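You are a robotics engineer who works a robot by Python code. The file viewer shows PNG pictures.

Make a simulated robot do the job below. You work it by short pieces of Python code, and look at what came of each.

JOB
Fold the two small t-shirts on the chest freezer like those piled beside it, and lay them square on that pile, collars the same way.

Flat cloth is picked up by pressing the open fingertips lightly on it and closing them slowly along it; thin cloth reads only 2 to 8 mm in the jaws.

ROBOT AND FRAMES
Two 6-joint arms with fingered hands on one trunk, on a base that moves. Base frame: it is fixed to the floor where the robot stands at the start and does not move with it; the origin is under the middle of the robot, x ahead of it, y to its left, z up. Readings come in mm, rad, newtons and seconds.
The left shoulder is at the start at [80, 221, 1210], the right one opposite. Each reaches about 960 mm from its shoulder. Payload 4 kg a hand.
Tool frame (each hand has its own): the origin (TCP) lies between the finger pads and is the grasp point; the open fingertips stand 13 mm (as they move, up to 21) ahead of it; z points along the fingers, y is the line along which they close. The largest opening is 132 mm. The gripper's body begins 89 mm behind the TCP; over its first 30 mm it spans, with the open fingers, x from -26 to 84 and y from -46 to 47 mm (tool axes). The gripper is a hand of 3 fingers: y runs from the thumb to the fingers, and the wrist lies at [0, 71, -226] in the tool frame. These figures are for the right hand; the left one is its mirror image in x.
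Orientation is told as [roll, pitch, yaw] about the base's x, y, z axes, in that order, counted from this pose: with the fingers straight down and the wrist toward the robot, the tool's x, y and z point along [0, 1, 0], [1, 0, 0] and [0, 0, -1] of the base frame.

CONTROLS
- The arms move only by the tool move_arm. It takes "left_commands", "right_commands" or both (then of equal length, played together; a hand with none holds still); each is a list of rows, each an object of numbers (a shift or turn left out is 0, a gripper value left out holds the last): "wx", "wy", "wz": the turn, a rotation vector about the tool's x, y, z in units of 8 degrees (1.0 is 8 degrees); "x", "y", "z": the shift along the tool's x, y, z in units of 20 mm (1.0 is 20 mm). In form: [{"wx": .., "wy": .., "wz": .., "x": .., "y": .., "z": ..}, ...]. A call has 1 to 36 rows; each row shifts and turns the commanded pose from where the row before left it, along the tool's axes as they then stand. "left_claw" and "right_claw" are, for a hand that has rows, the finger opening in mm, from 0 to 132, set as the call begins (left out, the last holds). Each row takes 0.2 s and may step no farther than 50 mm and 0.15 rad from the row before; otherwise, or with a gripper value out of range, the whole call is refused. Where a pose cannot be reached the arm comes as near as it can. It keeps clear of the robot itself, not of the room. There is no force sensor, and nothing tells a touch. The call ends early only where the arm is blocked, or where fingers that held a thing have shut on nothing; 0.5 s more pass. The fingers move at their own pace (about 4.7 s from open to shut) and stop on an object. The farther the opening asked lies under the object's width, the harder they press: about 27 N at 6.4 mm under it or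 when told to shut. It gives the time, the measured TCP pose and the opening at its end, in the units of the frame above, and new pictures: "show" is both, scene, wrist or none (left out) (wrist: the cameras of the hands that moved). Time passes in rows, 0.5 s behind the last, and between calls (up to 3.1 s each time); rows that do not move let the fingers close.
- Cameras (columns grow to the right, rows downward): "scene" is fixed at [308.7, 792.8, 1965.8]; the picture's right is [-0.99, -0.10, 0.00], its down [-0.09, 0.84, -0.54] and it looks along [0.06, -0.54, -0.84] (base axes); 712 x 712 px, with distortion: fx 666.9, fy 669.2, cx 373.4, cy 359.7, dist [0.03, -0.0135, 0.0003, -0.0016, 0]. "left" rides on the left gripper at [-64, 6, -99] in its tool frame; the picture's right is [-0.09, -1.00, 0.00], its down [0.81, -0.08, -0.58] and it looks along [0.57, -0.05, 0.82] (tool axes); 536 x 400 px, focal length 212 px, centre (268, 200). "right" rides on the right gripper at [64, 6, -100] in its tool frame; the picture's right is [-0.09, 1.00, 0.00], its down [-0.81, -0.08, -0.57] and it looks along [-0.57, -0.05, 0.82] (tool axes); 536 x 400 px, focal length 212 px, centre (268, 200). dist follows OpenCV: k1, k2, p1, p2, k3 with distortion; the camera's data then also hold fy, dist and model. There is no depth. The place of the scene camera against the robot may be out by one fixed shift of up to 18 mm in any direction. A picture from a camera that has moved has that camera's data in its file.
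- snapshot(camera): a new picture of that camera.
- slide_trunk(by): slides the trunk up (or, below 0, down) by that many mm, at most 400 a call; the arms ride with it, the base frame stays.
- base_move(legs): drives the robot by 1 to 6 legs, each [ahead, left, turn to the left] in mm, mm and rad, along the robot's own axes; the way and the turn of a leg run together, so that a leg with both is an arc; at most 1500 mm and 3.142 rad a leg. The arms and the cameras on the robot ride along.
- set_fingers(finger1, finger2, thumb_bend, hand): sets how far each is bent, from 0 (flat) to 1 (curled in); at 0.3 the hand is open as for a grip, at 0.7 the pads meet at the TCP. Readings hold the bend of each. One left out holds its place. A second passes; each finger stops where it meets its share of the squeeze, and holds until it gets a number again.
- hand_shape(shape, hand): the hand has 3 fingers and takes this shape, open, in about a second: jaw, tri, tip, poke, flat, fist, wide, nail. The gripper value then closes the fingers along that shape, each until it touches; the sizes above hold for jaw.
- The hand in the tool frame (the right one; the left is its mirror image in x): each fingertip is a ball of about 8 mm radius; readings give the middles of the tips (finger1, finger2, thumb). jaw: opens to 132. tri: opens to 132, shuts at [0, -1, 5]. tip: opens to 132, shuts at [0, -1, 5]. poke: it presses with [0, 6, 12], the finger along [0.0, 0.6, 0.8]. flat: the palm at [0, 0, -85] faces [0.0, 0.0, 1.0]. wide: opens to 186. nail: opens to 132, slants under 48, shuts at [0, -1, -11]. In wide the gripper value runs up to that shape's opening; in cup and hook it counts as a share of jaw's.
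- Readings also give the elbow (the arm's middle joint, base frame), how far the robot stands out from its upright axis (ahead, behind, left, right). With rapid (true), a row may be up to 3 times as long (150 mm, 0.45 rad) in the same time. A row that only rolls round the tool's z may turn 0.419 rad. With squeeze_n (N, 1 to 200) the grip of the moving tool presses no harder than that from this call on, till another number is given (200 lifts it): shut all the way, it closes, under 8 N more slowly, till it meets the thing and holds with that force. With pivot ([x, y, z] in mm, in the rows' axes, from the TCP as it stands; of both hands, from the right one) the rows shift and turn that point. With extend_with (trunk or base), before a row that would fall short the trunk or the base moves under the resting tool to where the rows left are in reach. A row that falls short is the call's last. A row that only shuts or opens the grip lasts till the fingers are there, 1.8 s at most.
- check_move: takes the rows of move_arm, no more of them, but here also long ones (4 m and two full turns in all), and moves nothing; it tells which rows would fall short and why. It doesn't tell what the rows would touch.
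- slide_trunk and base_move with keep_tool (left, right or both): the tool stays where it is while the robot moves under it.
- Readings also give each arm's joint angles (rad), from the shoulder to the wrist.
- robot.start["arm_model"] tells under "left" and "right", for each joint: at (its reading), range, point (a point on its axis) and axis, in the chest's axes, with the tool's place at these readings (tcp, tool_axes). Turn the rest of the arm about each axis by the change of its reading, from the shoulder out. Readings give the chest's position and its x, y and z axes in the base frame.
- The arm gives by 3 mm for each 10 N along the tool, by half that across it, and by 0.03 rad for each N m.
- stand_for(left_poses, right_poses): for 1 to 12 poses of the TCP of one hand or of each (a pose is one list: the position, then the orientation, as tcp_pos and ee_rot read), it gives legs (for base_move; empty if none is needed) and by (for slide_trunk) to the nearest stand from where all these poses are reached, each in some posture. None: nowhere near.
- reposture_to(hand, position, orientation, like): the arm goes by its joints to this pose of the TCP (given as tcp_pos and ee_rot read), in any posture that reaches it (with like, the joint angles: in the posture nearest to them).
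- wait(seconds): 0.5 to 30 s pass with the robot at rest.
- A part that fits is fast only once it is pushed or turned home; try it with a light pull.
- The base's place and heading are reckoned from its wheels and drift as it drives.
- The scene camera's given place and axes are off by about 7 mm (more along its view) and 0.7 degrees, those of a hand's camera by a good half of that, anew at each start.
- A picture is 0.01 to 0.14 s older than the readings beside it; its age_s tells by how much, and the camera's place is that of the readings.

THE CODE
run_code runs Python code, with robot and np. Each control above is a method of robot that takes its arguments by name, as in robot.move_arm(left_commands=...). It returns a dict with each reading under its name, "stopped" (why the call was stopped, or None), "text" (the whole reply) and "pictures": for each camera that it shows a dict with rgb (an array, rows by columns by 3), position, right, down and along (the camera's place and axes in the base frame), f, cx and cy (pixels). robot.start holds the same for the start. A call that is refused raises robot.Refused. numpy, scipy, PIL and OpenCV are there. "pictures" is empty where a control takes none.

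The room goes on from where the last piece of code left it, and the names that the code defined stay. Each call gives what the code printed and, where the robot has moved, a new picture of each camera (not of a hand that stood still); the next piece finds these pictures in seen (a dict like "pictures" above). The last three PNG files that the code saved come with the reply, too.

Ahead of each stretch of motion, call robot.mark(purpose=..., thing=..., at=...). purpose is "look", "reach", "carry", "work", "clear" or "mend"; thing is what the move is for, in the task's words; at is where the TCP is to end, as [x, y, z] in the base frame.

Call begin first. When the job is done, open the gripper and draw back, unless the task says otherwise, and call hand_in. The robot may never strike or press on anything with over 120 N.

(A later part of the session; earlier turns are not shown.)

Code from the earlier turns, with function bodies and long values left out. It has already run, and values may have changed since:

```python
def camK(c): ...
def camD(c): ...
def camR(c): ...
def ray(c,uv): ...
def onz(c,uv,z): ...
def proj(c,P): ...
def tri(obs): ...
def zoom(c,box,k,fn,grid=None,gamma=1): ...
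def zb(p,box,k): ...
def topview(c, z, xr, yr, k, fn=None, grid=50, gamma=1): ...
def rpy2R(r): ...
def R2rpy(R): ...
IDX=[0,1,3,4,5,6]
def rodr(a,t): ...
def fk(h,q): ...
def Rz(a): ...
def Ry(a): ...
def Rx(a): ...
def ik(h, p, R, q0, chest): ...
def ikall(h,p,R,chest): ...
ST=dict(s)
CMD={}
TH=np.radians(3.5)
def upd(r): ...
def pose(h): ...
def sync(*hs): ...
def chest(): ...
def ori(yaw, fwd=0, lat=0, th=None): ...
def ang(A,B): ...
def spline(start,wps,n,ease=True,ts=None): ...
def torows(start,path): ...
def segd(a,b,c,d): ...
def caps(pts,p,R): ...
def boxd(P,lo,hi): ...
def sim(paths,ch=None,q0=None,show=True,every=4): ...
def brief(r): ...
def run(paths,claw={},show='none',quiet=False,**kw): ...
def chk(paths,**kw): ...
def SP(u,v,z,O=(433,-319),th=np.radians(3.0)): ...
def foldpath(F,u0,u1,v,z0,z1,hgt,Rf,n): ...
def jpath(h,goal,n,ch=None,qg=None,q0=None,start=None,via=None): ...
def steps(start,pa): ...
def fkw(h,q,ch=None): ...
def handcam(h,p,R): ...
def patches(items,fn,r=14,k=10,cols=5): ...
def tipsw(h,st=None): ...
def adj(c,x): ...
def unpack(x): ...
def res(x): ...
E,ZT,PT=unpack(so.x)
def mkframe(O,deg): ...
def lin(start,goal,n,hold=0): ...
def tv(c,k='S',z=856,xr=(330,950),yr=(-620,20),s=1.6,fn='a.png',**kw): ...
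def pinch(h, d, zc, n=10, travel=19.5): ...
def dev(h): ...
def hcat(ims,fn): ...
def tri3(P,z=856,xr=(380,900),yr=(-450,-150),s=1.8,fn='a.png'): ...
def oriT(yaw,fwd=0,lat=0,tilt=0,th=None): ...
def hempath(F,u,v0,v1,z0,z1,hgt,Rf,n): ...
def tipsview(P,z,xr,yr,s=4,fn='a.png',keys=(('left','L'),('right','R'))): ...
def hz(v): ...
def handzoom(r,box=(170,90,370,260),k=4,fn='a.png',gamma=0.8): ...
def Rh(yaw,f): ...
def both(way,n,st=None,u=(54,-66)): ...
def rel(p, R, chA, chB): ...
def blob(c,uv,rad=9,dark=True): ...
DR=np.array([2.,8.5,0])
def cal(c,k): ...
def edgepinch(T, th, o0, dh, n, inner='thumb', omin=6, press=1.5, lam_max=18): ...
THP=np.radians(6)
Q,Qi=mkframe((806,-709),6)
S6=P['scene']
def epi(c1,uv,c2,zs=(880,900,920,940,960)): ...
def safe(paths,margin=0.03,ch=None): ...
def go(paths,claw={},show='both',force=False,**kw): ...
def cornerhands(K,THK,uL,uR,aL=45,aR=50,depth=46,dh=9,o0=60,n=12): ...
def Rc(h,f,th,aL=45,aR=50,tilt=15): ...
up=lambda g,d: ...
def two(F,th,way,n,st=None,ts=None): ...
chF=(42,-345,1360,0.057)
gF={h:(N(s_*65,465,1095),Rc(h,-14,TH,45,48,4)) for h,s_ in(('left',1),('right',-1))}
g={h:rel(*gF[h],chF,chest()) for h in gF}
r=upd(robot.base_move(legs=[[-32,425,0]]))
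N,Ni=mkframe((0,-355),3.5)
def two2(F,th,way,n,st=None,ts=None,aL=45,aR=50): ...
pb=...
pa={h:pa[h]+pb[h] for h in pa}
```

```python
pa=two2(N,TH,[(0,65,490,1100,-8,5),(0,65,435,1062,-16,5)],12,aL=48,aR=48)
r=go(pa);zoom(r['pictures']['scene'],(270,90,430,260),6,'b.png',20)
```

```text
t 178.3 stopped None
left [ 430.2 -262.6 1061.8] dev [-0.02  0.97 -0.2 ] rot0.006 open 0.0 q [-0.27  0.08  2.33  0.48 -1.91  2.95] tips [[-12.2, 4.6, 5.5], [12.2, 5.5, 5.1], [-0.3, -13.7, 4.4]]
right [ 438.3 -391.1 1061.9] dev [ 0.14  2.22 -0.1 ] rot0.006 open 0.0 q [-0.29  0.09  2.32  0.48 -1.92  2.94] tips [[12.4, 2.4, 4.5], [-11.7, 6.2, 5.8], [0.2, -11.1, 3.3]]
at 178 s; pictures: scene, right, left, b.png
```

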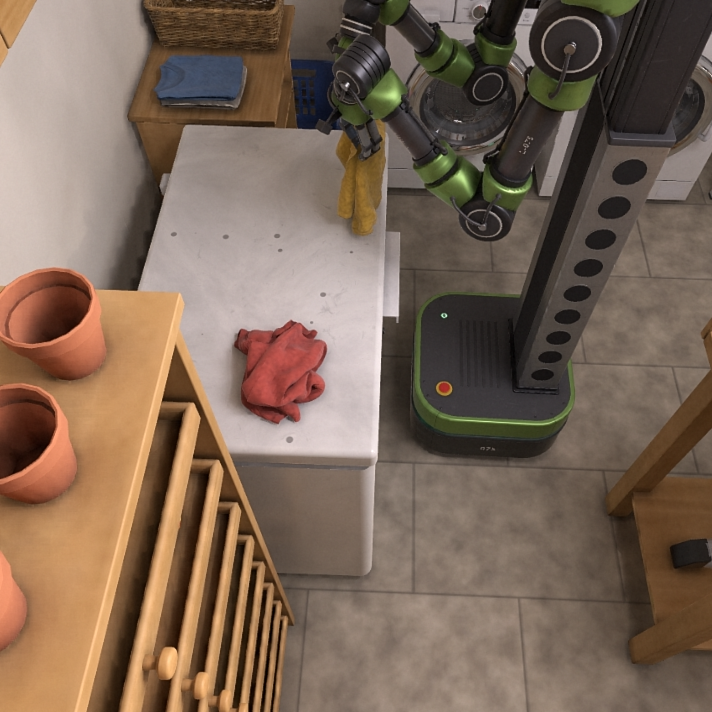

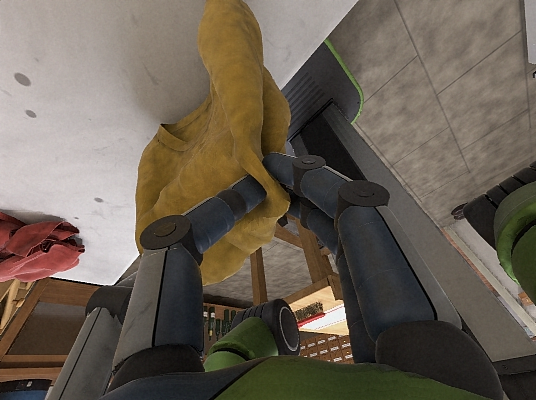

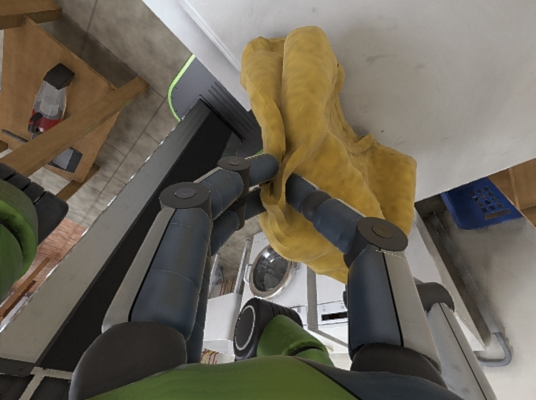

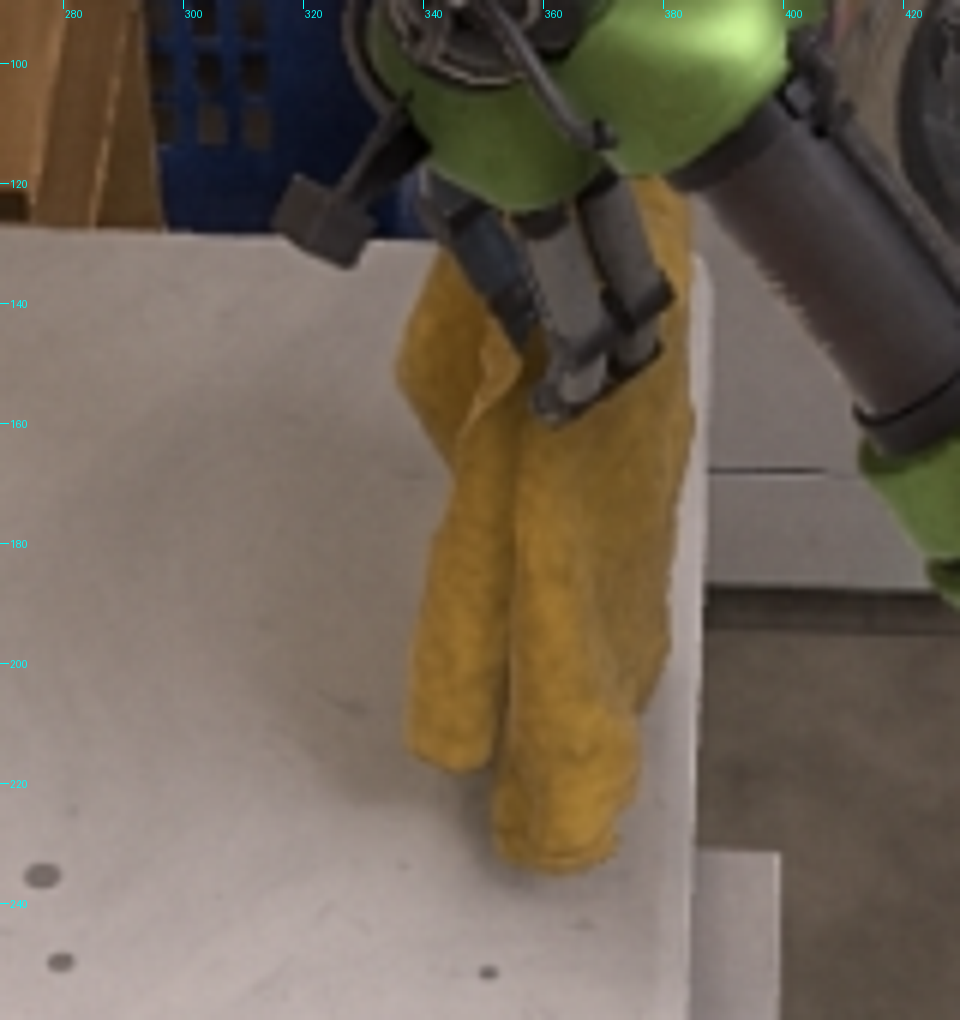

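```python
pa=two2(N,TH,[(0,65,470,1034,-16,5),(0,65,545,1010,-18,5),(0,65,608,972,-20,5),(0,65,655,920,-22,5),(0,65,675,886,-22,5)],22,aL=46,aR=48)
r=go(pa);zoom(r['pictures']['scene'],(220,130,400,260),7,'b.png',20);tri3(r['pictures'],z=865,xr=(400,760),yr=(-470,-170),s=1.8)
```

```text
t 183.8 stopped None
left [ 669.9 -247.7  886.4] dev [0.13 1.21 0.4 ] rot0.004 open 0.0 q [-0.15  0.57  1.05  0.51 -1.34  2.56] tips [[-12.2, 4.6, 5.5], [12.2, 5.5, 5.1], [-0.3, -13.7, 4.4]]
right [ 678.3 -377.6  885.9] dev [ 0.59  1.07 -0.1 ] rot0.003 open 0.0 q [-0.16  0.6   1.    0.53 -1.34  2.51] tips [[12.4, 2.4, 4.5], [-11.7, 6.2, 5.8], [0.2, -11.1, 3.3]]
at 184 s; pictures: scene, right, left, b.png, a.png
```

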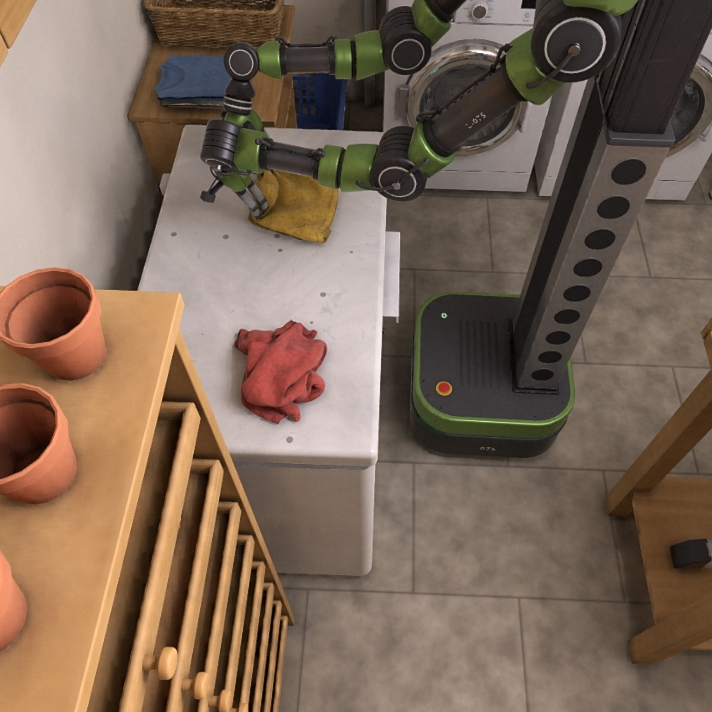

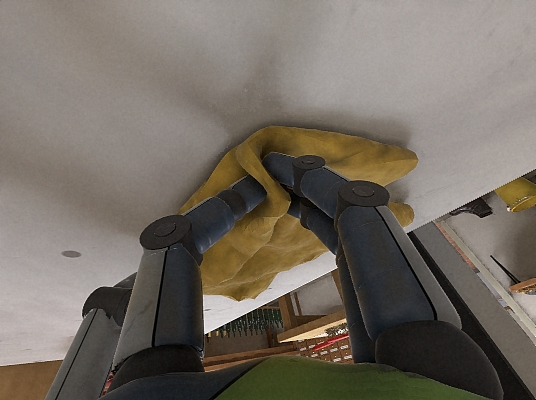

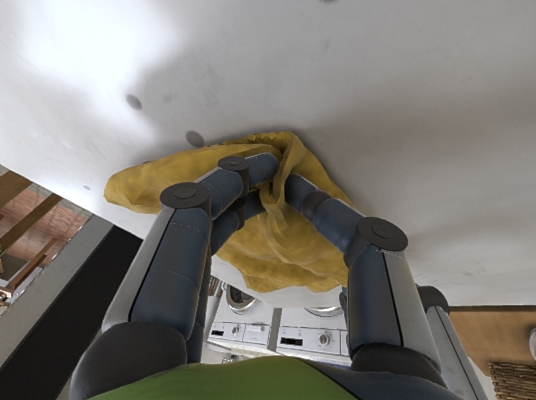

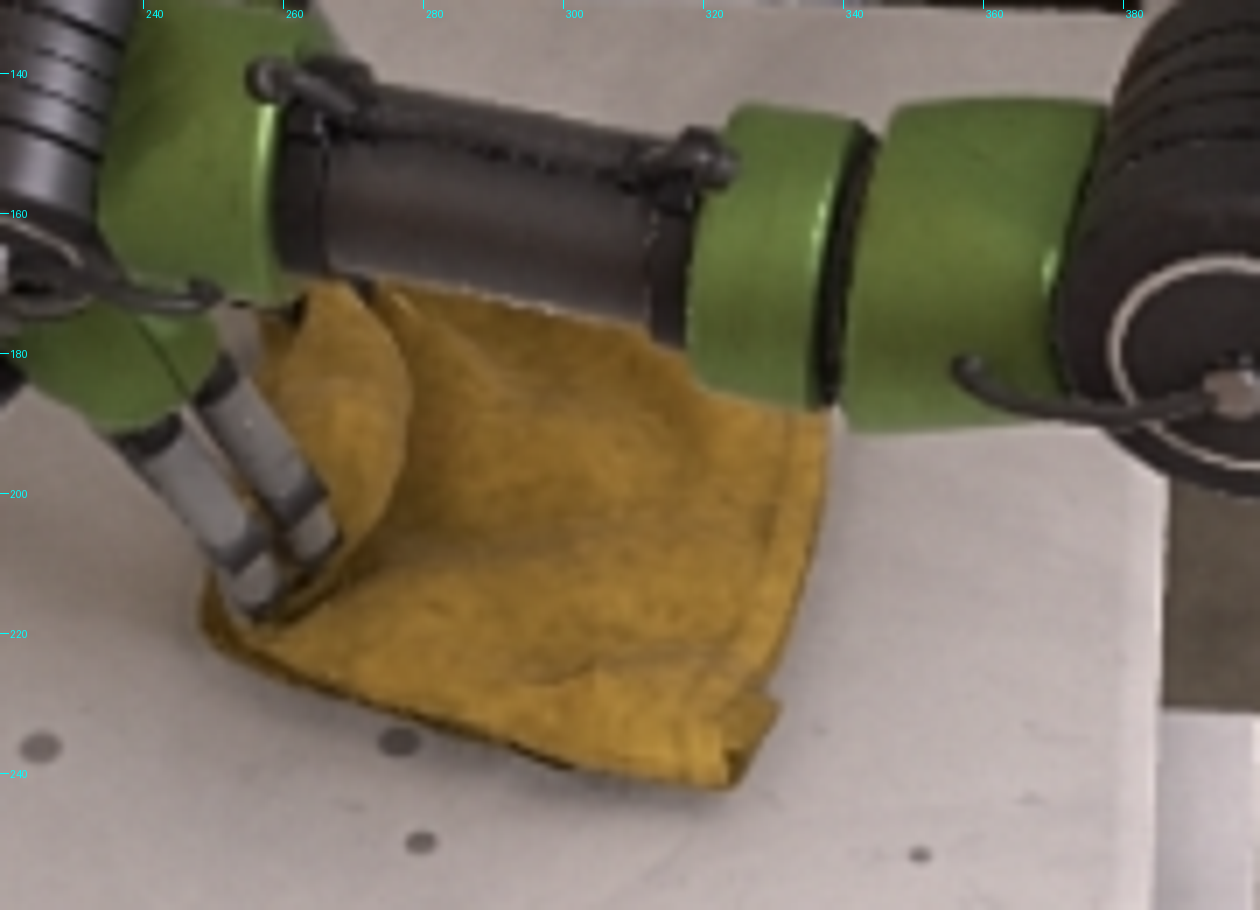

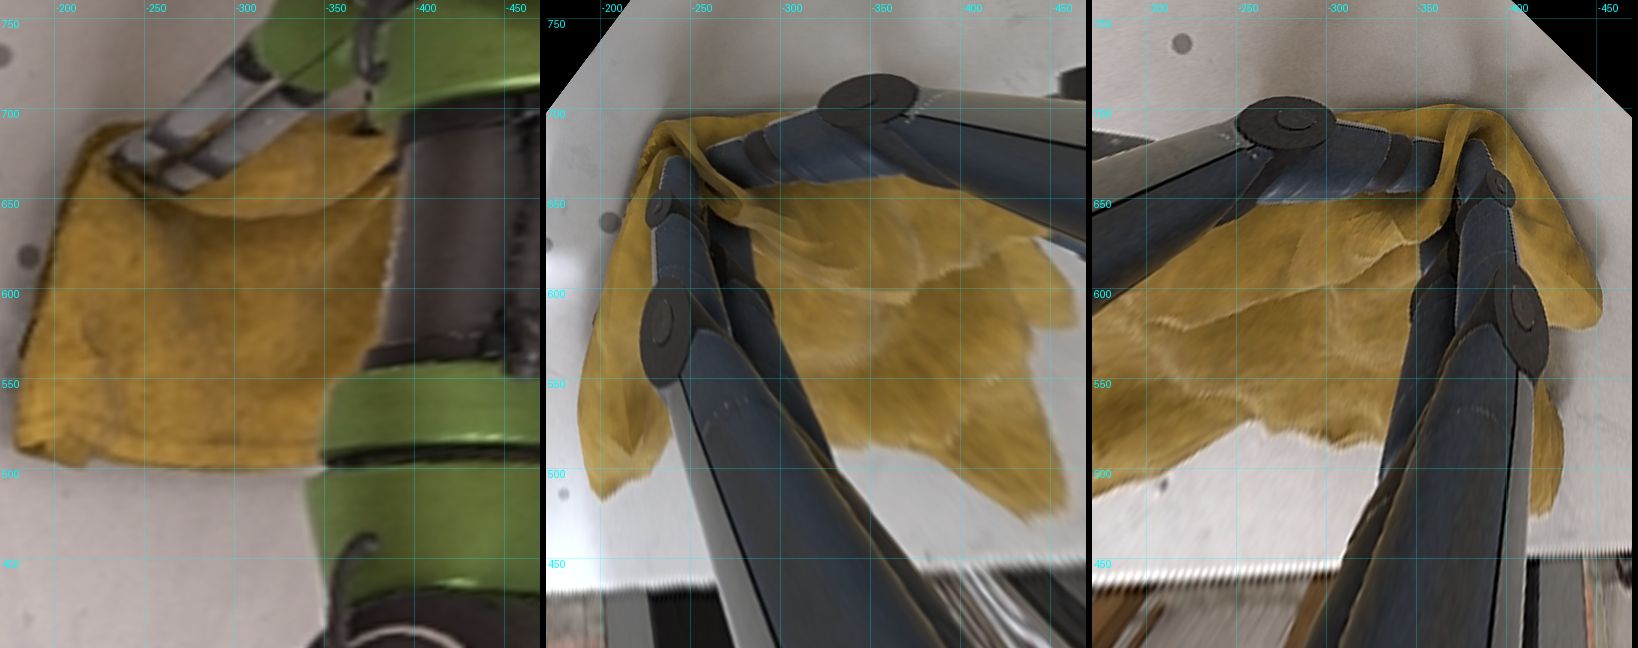

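```python
pa=two2(N,TH,[(0,70,690,886,-14,5)],5,aL=46,aR=48)
pb=two2(N,TH,[(0,68,725,885,-4,5),(0,68,755,890,4,5),(0,85,745,940,8,5),(0,130,640,985,8,5)],16,st={h:pa[h][-1] for h in pa},aL=48,aR=48)
pa={h:pa[h]+pb[h] for h in pa}
sim(pa,every=5)
robot.mark(purpose='clear',thing='yellow t-shirt',at=pa['left'][-1][0].tolist())
r=go(pa,{'left':34,'right':34});zoom(r['pictures']['scene'],(220,130,400,260),7,'b.png',20);tri3(r['pictures'],z=862,xr=(420,780),yr=(-490,-150),s=1.6)
```

```text
0 | l [ 672 -248  886] q[-0.15  0.57  1.04  0.51 -1.32  2.55] e0 dq0.02 freezer93 | r [ 680 -379  886] q[-0.16  0.59  1.01  0.53 -1.33  2.5 ] e0 dq0.01 freezer93  self49 
 5 | l [ 691 -243  886] q[-0.15  0.52  1.13  0.5  -1.22  2.48] e0 dq0.03 freezer96 | r [ 699 -382  886] q[-0.15  0.53  1.1   0.53 -1.23  2.43] e0 dq0.03 freezer96  self57 
10 | l [ 749 -241  890] q[-0.15  0.52  1.11  0.55 -0.98  2.29] e0 dq0.06 freezer100 | r [ 758 -377  890] q[-0.16  0.53  1.09  0.56 -0.98  2.27] e0 dq0.05 freezer101  self54 
15 | l [ 710 -209  966] q[-0.1   0.37  1.55  0.52 -1.19  2.36] e0 dq0.08 freezer176 | r [ 723 -414  966] q[-0.1   0.38  1.53  0.53 -1.2   2.34] e0 dq0.08 freezer176  self123 
20 | l [ 631 -186  985] q[-0.05  0.18  1.87  0.53 -1.33  2.39] e0 dq0.04 freezer195 | r [ 647 -446  985] q[-0.06  0.19  1.86  0.54 -1.34  2.38] e0 dq0.04 freezer195  self178 
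t 188.6 stopped None
left [ 630.4 -185.3  984.7] dev [-0.47  0.87 -0.3 ] rot0.003 open 32.9 q [-0.05  0.17  1.88  0.53 -1.33  2.39] tips [[-12.6, 24.4, 4.6], [11.8, 25.1, 4.6], [0.4, -25.9, 3.8]]
right [ 647.  -444.4  985.2] dev [0.26 1.29 0.2 ] rot0.002 open 34.0 q [-0.06  0.19  1.86  0.54 -1.33  2.38] tips [[12.5, 25.1, 4.4], [-11.5, 25.2, 4.8], [-0.1, -26.2, 3.5]]
at 189 s; pictures: scene, right, left, b.png, a.png
```

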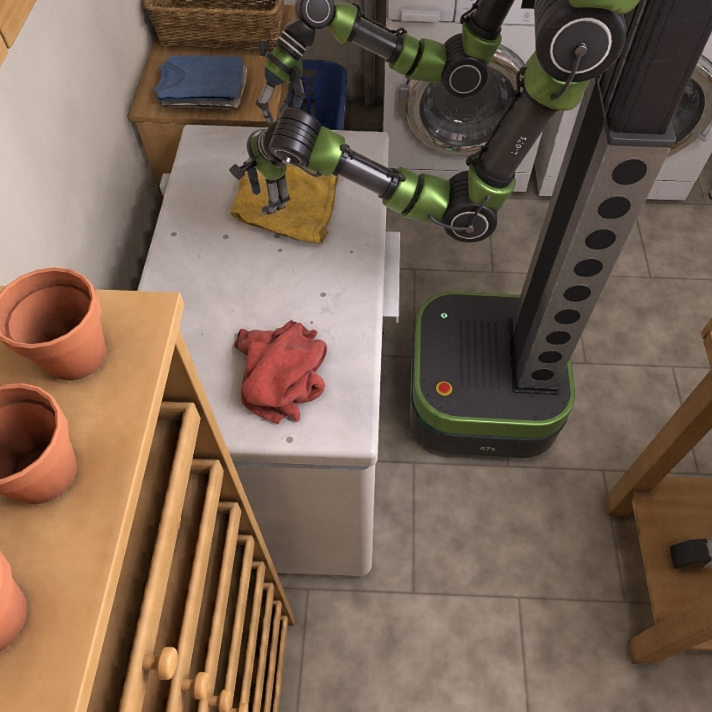

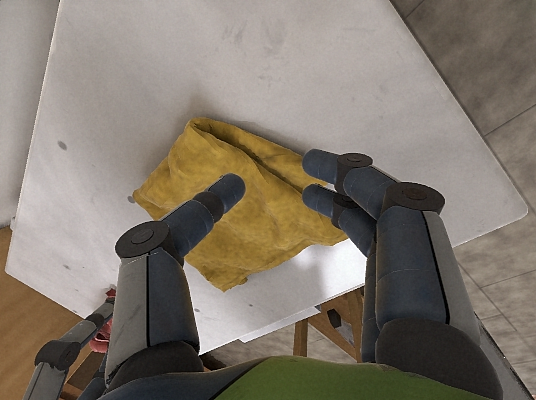

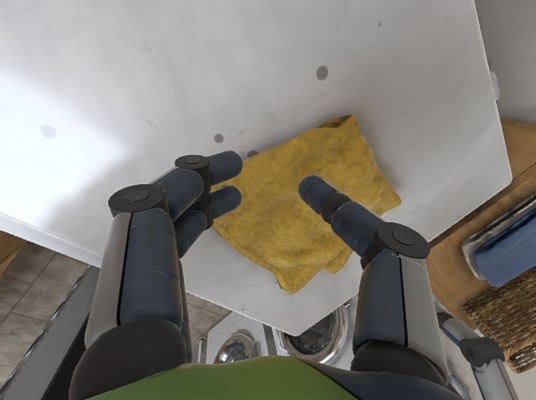

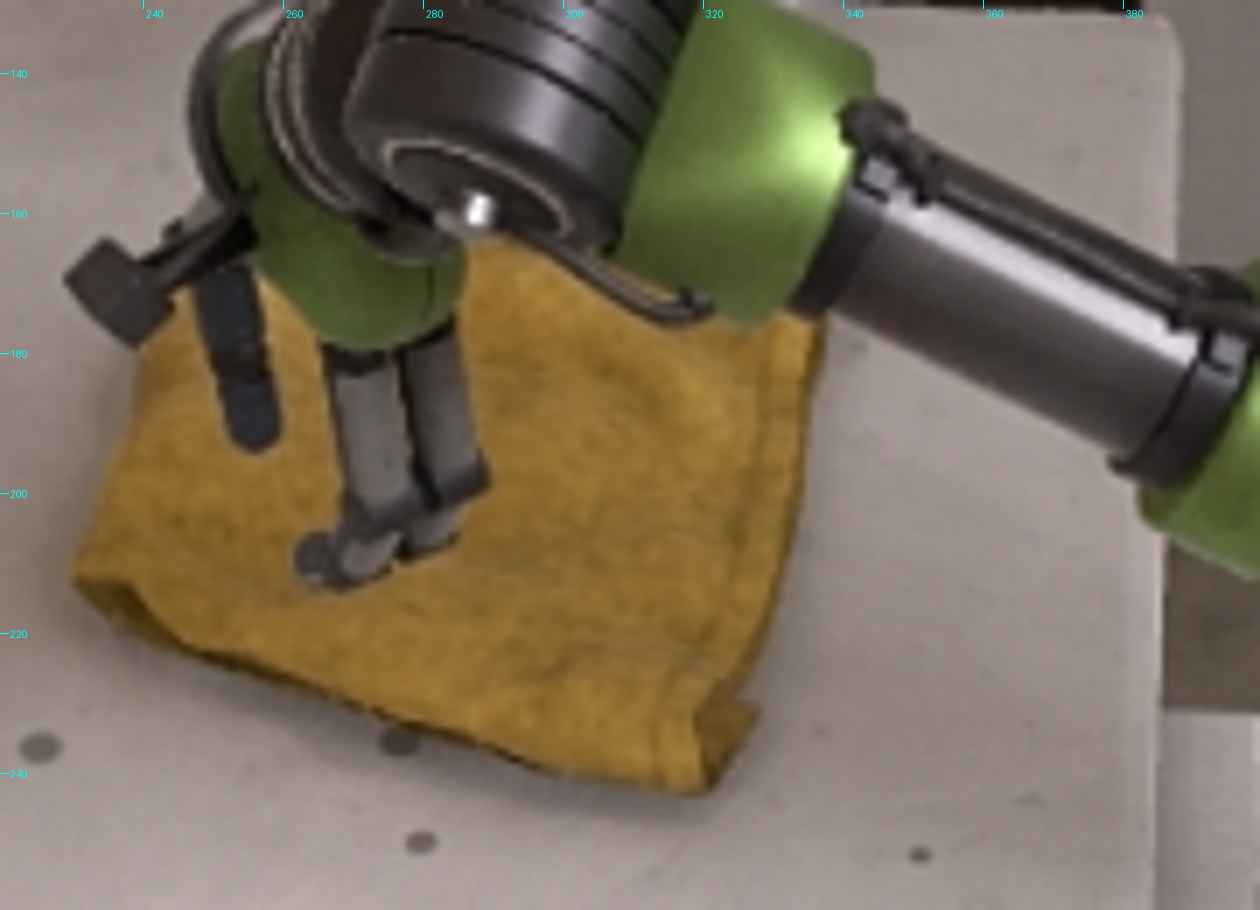

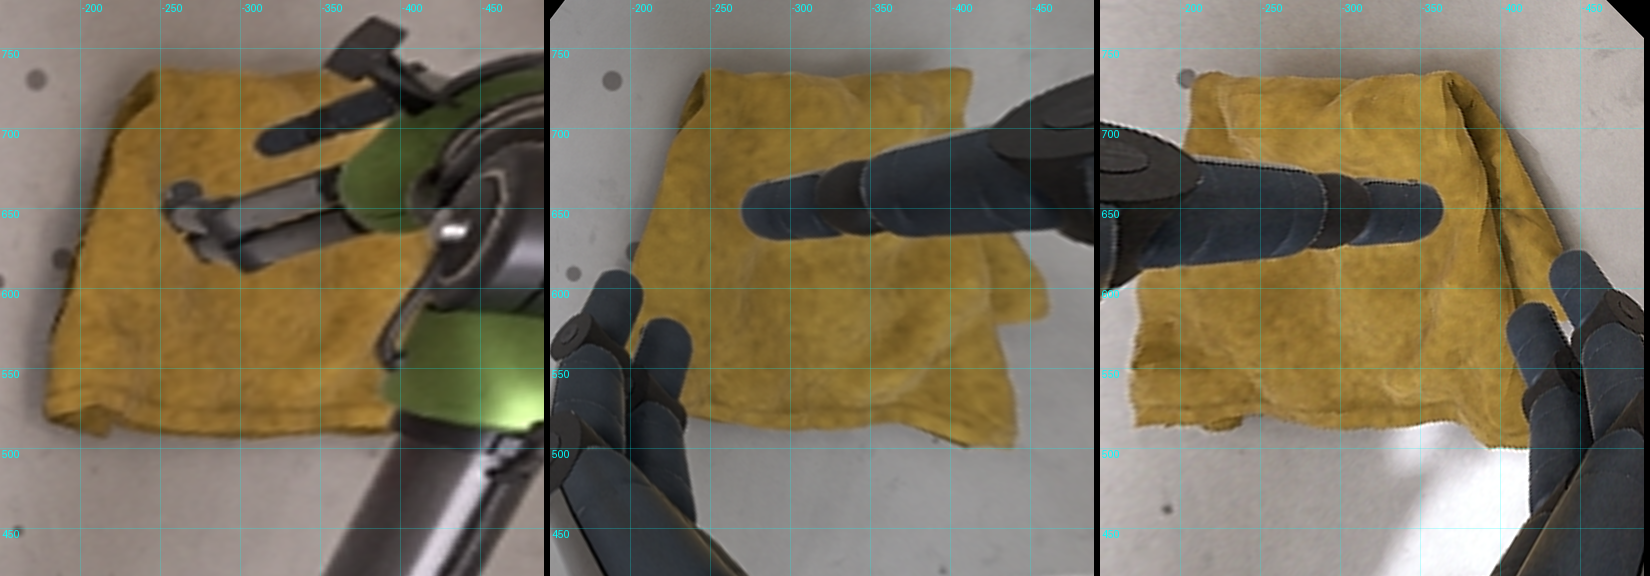

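```python
Sclean=adj(S6,E['S'])
DOTS=[onz(Sclean,blob(S6,uv,5),850) for uv in[(173.3,233.7),(225.3,236.2),(276.5,235.5),(279.5,249.6),(322.5,294.2),(289.2,439.3),(351,251.5)]]
print(np.array(DOTS))
def drift(P,show=True):
    ds=[]
    for h,k in(('left','L'),('right','R')):
        if h not in P: continue
        c=cal(P[h],k)
        for i,d in enumerate(DOTS[:6]):
            q=d+DR;dist=np.linalg.norm(q-c['position']);uv=proj(c,q)[0]
            if (q-c['position'])@c['along']<0 or dist>420 or not(20<uv[0]<516 and 20<uv[1]<380): continue
            rad=int(212*20/dist)+2;u,v=int(uv[0]),int(uv[1]);pch=c['rgb'][max(v-rad,0):v+rad,max(u-rad,0):u+rad].astype(int)
            if (pch.max(2)-pch.min(2)).max()>40 or pch.mean(2).min()<0.45*np.median(pch.mean(2)): continue
            e=onz(c,blob(c,uv,rad),850)-d;ds.append(e)
            if show: print(h,i,e[:2])
    return np.median(ds,axis=0) if ds else None
P=r['pictures'];d=drift(P);print(d)
if d is not None: DR=np.array([d[0],d[1],0])
cs=cal(P['scene'],'S');cl=cal(P['left'],'L');cr=cal(P['right'],'R')
print(tri([(cs,(320.5,243)),(cr,(224,290))]),[onz(cl,(291,294),z) for z in(855,865,875)])
```

```text
[[ 849.05 -185.85  850.  ]
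 [ 732.65 -191.81  850.  ]
 [ 619.46 -208.32  850.  ]
 [ 605.03 -167.02  850.  ]
 [ 492.79  -55.94  850.  ]
 [ 504.81  285.13  850.  ]
 [ 447.71 -180.74  850.  ]]
left 1 [ 0.95 -0.2 ]
left 3 [ 1.28 -3.2 ]
left 4 [2.85 1.21]
[ 1.28 -0.2   0.  ]
(array([ 517.69, -183.27,  865.84]), [1.1553311196554223, 1.1553311196556888]) [array([ 497.09, -448.45,  855.  ]), array([ 503.5 , -434.99,  865.  ]), array([ 509.91, -421.54,  875.  ])]
at 189 s; pictures: none, as the robot has not moved
```

```python
def cpinch(C,head,depth=44,dh=5,o0=58,n=12,**kw):
    th=np.radians(head);T=np.array([C[0]+depth*np.cos(th),C[1]+depth*np.sin(th),858+dh]);return edgepinch(T,th,o0,dh,n,omin=5,**kw)
cp={'left':cpinch((517,-181),-44),'right':cpinch((504,-433),48)}
pa={h:spline(CMD[h],[up(cp[h][0](58,45),0),cp[h][0](58,16)],12,ts=[.75,1]) for h in cp}
robot.mark(purpose='reach',thing='yellow t-shirt, hem corners',at=pa['left'][-1][0].tolist())
r=go(pa,{'left':58,'right':58});tipsview(r['pictures'],860,(450,640),(-490,-130),2.3)
```

```text
t 191.4 stopped None
left [ 520.9 -184.2  880.5] dev [-0.63  1.17 -0.29] rot0.003 open 57.0 q [-0.05 -0.09  1.91  0.52 -1.26  2.36] tips [[-12.0, 35.7, 5.6], [12.4, 36.0, 4.8], [0.2, -38.7, 3.6]]
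right [ 508.5 -427.2  880.6] dev [ 0.29  1.12 -0.19] rot0.004 open 57.4 q [-0.18 -0.14  1.96  0.44 -1.19  2.5 ] tips [[11.8, 36.0, 5.6], [-11.5, 37.0, 4.5], [0.2, -38.6, 4.9]]
at 191 s; pictures: scene, right, left, a.png
```

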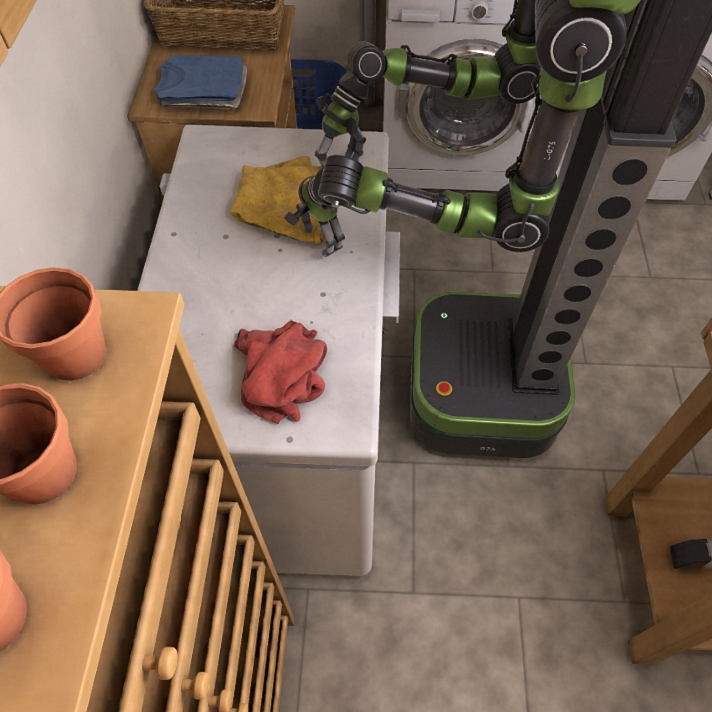

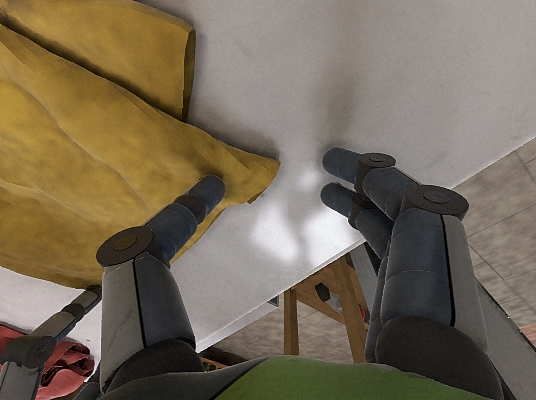

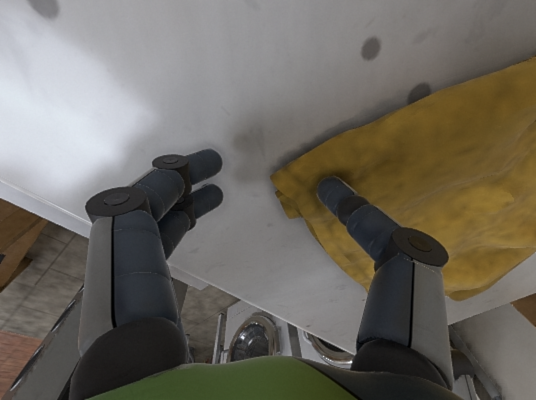

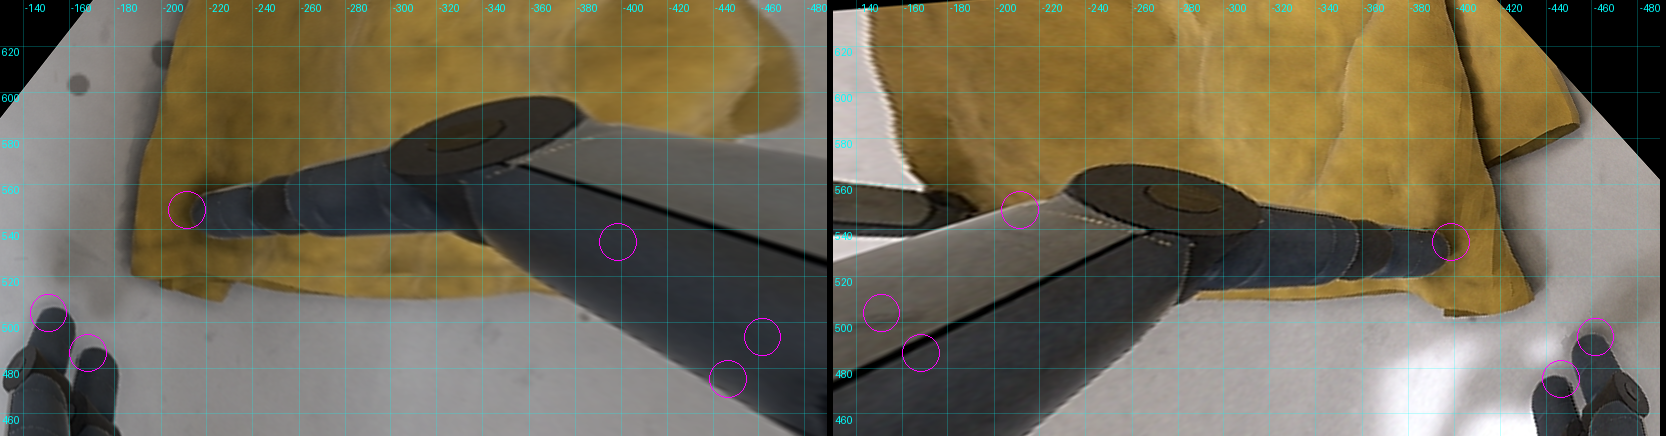

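```python
sh={'left':np.array([2,-5,0.]),'right':np.array([2,-1,0.])}
pa={h:[(p+sh[h],R) for p,R in cp[h][1]] for h in cp}
robot.mark(purpose='work',thing='yellow t-shirt, pinch the hem corners',at=pa['left'][-1][0].tolist())
r=go(pa,{'left':0,'right':0});handzoom(r,(150,60,400,290),3.2)
print(Ni(CMD['left'][0]),Ni(CMD['right'][0]))
for tz in(1430,1580):
  for v,z,f in[(600,1320,30),(520,1310,30),(450,1310,40),(400,1200,30),(400,1280,45),(640,1080,0),(840,885,5)]:
    o=[]
    for h,s_ in(('left',1),('right',-1)):
        q,e,_=ik(h,N(s_*115+15,v,z),Rc(h,f,TH,48,48,5),ST[h+'_joint angles'],(45,-350,tz,.047));o.append((q[IDX].round(2).tolist(),round(e)))
    print(tz,v,z,f,o)
```

```text
t 194.4 stopped None
left [ 541.4 -206.8  866.4] dev [-0.84  1.64  3.21] rot0.008 open 0.0 q [-0.05 -0.1   1.83  0.68 -1.07  2.26] tips [[-11.9, 4.9, 7.6], [11.8, 10.9, 4.9], [0.1, -8.3, 4.7]]
right [ 526.8 -409.3  868.7] dev [-0.82  0.69  5.51] rot0.011 open 2.6 q [-0.16 -0.15  1.89  0.58 -1.01  2.39] tips [[11.8, 9.5, 6.5], [-11.9, 29.5, 2.9], [0.1, -5.8, 5.0]]
[113.18 550.18] [-87.1  523.28]
1430 600 1320 30 [([-0.06, 0.6, 2.44, 0.51, -1.87, 2.68], 0), ([-0.18, 0.61, 2.41, 0.42, -1.85, 2.68], 0)]
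1430 520 1310 30 [([-0.05, 0.58, 2.57, 0.61, -2.01, 2.8], 30), ([-0.22, 0.58, 2.57, 0.43, -2.01, 2.76], 22)]
1430 450 1310 40 [([0.11, 0.61, 2.57, 0.97, -2.01, 2.9], 102), ([-0.15, 0.58, 2.57, 0.65, -2.01, 2.82], 97)]
1430 400 1200 30 [([0.07, 0.24, 2.57, 0.87, -1.98, 2.75], 115), ([-0.5, 0.27, 2.57, 0.08, -2.01, 2.74], 107)]
1430 400 1280 45 [([0.2, 0.53, 2.57, 1.19, -2.01, 2.9], 148), ([-0.07, 0.52, 2.57, 0.86, -2.01, 2.85], 145)]
1430 640 1080 0 [([-0.04, 0.38, 1.92, 0.53, -1.67, 2.59], 0), ([-0.13, 0.4, 1.89, 0.49, -1.64, 2.62], 0)]
1430 840 885 5 [([-0.02, 0.9, 0.4, 0.8, -0.78, 1.88], 0), ([-0.1, 0.99, 0.21, 0.87, -0.67, 1.81], 3)]
1580 600 1320 30 [([-0.06, 0.15, 2.41, 0.49, -1.44, 2.45], 0), ([-0.18, 0.17, 2.38, 0.41, -1.41, 2.49], 0)]
1580 520 1310 30 [([-0.07, -0.02, 2.57, 0.5, -1.46, 2.46], 17), ([-0.23, -0.01, 2.57, 0.37, -1.42, 2.52], 8)]
1580 450 1310 40 [([0.05, -0.55, 2.57, 1.04, -0.83, 1.74], 70), ([-0.38, -0.51, 2.57, 0.34, -0.6, 2.29], 65)]
1580 400 1200 30 [([-0.15, -0.74, 2.57, 0.66, -0.73, 2.05], 26), ([-0.44, -0.67, 2.57, 0.25, -0.69, 2.46], 20)]
1580 400 1280 45 [([-0.27, -0.9, 2.57, 1.33, -0.29, 1.23], 55), ([-0.66, -0.81, 2.57, -0.48, -0.22, 3.0], 51)]
1580 640 1080 0 [([-0.04, 0.22, 1.68, 0.54, -1.33, 2.38], 0), ([-0.13, 0.24, 1.65, 0.51, -1.29, 2.43], 0)]
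1580 840 885 5 [([-0.05, 0.78, 0.21, 1.25, -0.47, 1.33], 67), ([-0.12, 0.79, 0.21, 1.27, -0.43, 1.34], 73)]
at 194 s; pictures: scene, right, left, a.png
```

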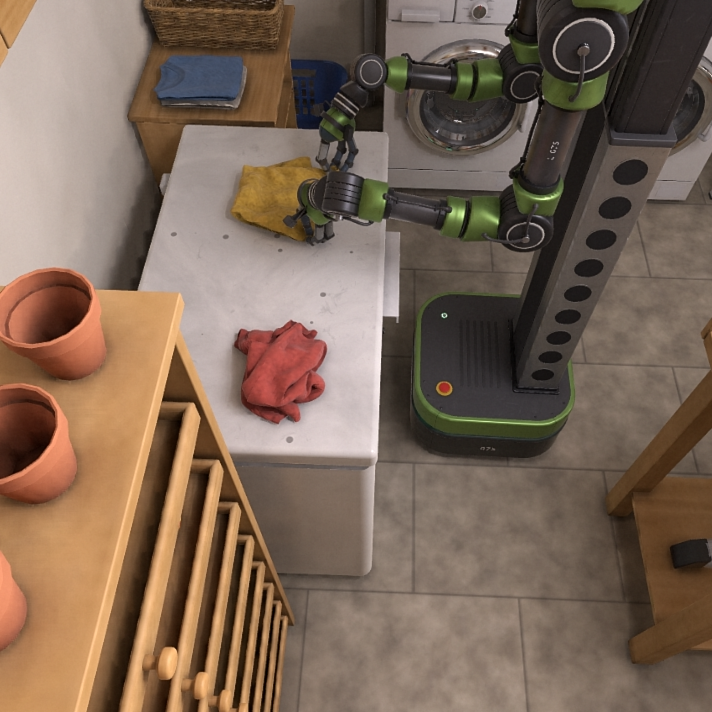

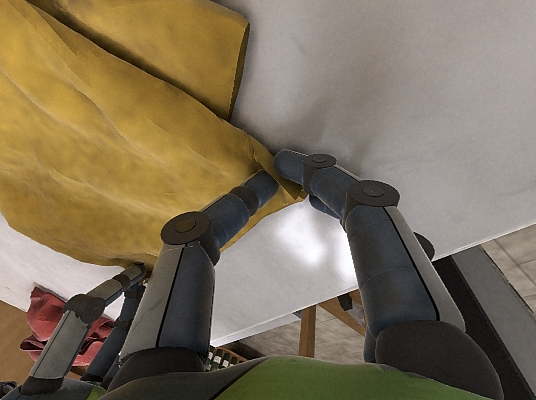

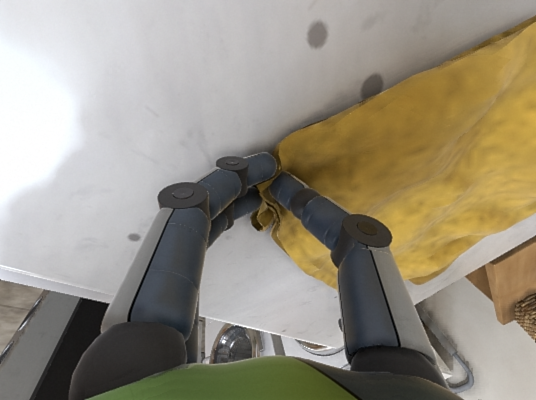

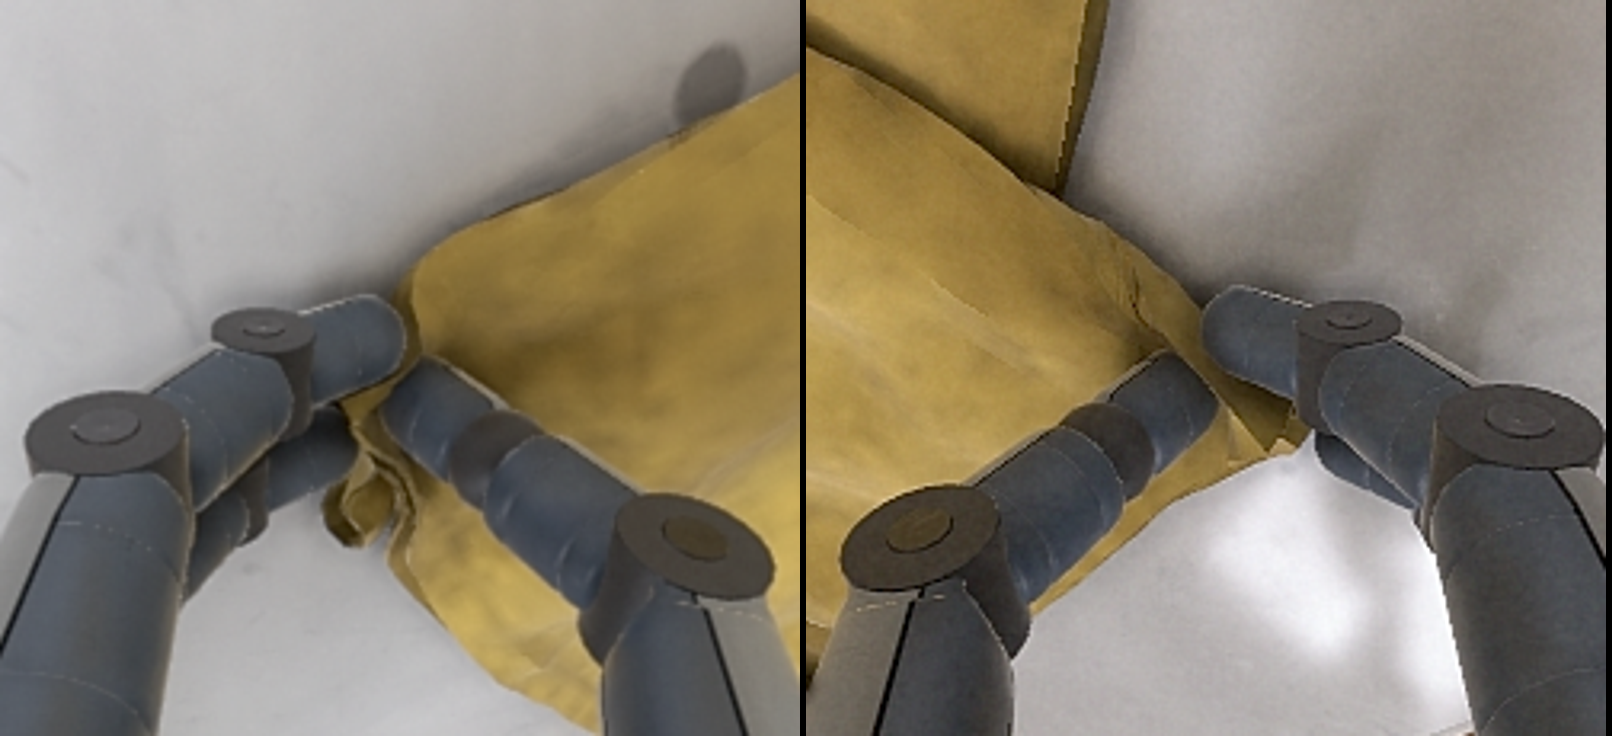

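```python
pa={h:[up(CMD[h],d)]*4+spline(up(CMD[h],d),[up(CMD[h],45)],5) for h,d in(('left',3),('right',4.5))}
robot.mark(purpose='work',thing='yellow t-shirt, shake out',at=N(130,620,1310).tolist())
r=go(pa);handzoom(r,(150,60,400,290),3.2)
```

```text
t 196.9 stopped None
left [ 541.9 -207.3  908. ] dev [-0.34  1.14 -0.19] rot0.007 open 0.0 q [-0.05 -0.09  1.94  0.64 -1.17  2.34] tips [[-12.2, 4.0, 5.9], [12.9, 5.4, 4.7], [0.0, -6.4, 3.7]]
right [ 528.2 -408.7  908.2] dev [0.58 1.29 0.01] rot0.006 open 0.0 q [-0.16 -0.14  2.    0.55 -1.1   2.46] tips [[12.1, 11.7, 7.6], [-12.2, 13.2, 1.0], [0.4, 0.7, 2.7]]
at 197 s; pictures: scene, right, left, a.png
```

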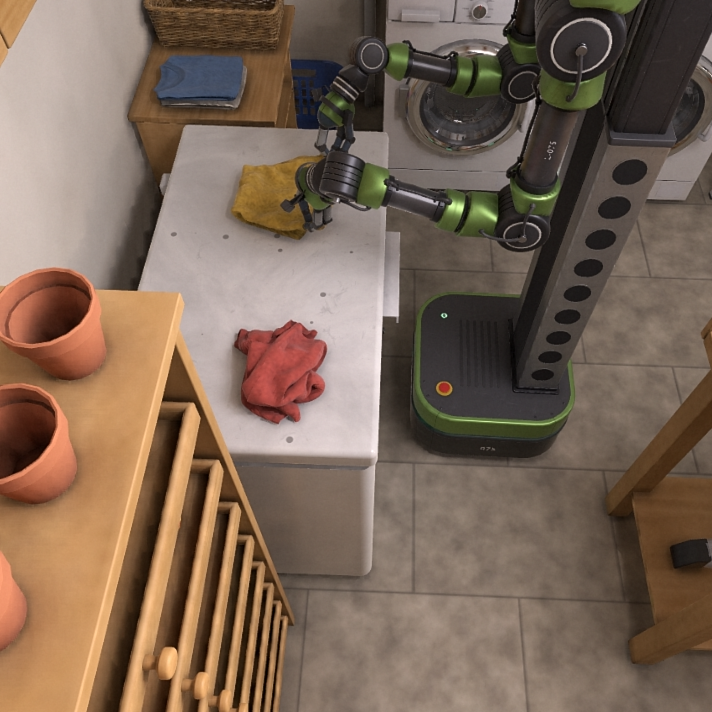

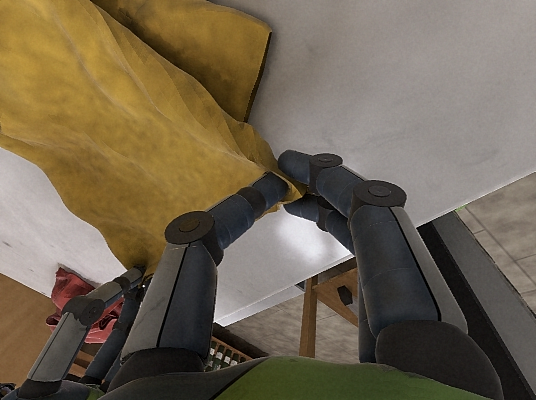

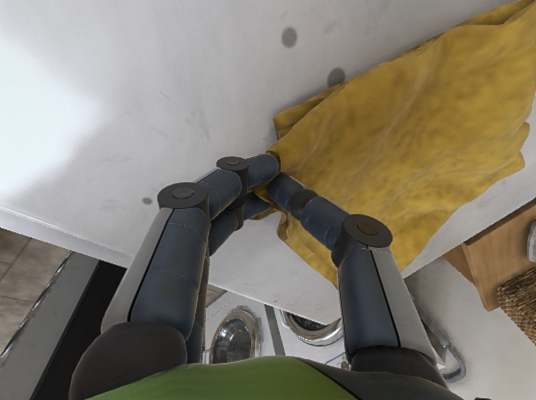

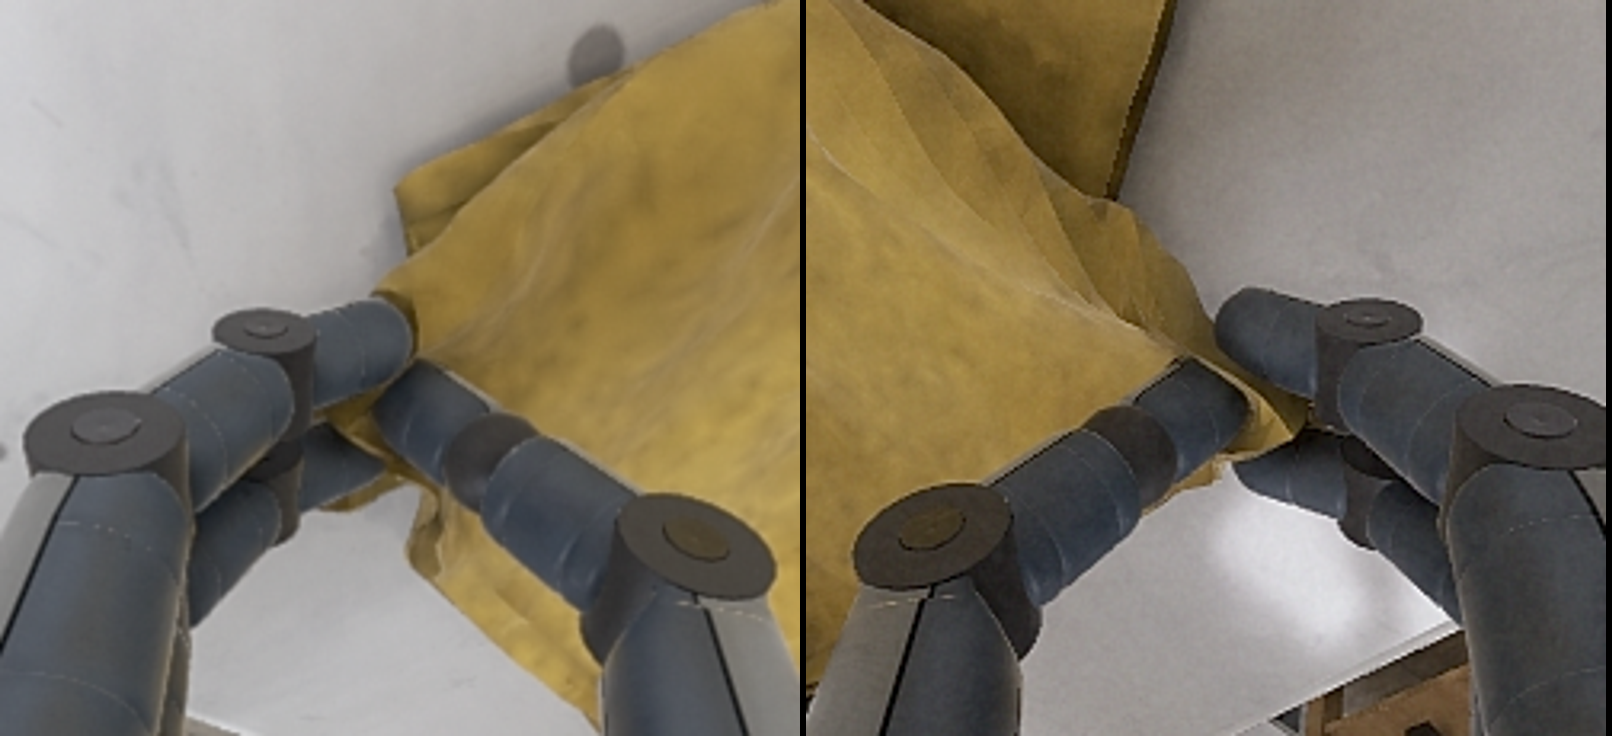

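```python
a=Ni(CMD['left'][0]);b=Ni(CMD['right'][0]);print(a,b)
way=[(580,1000,5),(630,1120,12),(640,1240,24),(600,1325,32)]
pa={h:spline(CMD[h],[(N(13+s_*106,v,z),Rc(h,f,TH,48,48,8)) for v,z,f in way],20) for h,s_ in(('left',1),('right',-1))}
sim(pa,every=6)
r=go(pa);zoom(r['pictures']['scene'],(180,0,400,240),5,'b.png',20)
topview(cal(S6,'S'),0,(-800,400),(-1300,500),0.6,'a.png',100)
```

```text
[113.18 550.18] [-87.1  523.28]
 0 | l [ 546 -207  920] q[-0.06 -0.07  1.95  0.63 -1.2   2.36] e0 dq0.03 freezer129 | r [ 535 -411  919] q[-0.15 -0.12  2.    0.55 -1.13  2.46] e0 dq0.03 freezer128  self139 
 6 | l [ 589 -199 1038] q[-0.07  0.13  2.09  0.54 -1.44  2.49] e0 dq0.04 freezer205 | r [ 600 -412 1029] q[-0.14  0.13  2.06  0.5  -1.41  2.52] e0 dq0.05 freezer207  self140 
12 | l [ 630 -197 1197] q[-0.07  0.39  2.23  0.52 -1.61  2.57] e0 dq0.04 freezer192 | r [ 643 -409 1194] q[-0.14  0.39  2.2   0.48 -1.58  2.59] e0 dq0.04 freezer194  self139 
18 | l [ 600 -199 1314] q[-0.08  0.55  2.44  0.51 -1.76  2.65] e0 dq0.04 freezer214 | r [ 613 -411 1314] q[-0.16  0.55  2.41  0.45 -1.74  2.65] e0 dq0.04 freezer216  self139 
19 | l [ 592 -200 1325] q[-0.09  0.56  2.47  0.51 -1.79  2.66] e0 dq0.03 freezer217 | r [ 605 -411 1325] q[-0.17  0.57  2.45  0.45 -1.77  2.66] e0 dq0.03 freezer219  self139 
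t 201.4 stopped None
left [ 591.1 -197.3 1324.3] dev [-0.52  2.29 -0.7 ] rot0.005 open 0.0 q [-0.08  0.56  2.48  0.51 -1.8   2.67] tips [[-12.2, 4.0, 5.9], [12.9, 5.4, 4.7], [0.0, -6.4, 3.7]]
right [ 605.  -409.  1324.9] dev [ 0.44  2.2  -0.1 ] rot0.002 open 0.0 q [-0.18  0.57  2.45  0.44 -1.77  2.67] tips [[12.1, 11.7, 7.6], [-12.2, 13.2, 1.0], [0.4, 0.7, 2.7]]
at 201 s; pictures: scene, right, left, b.png, a.png
```

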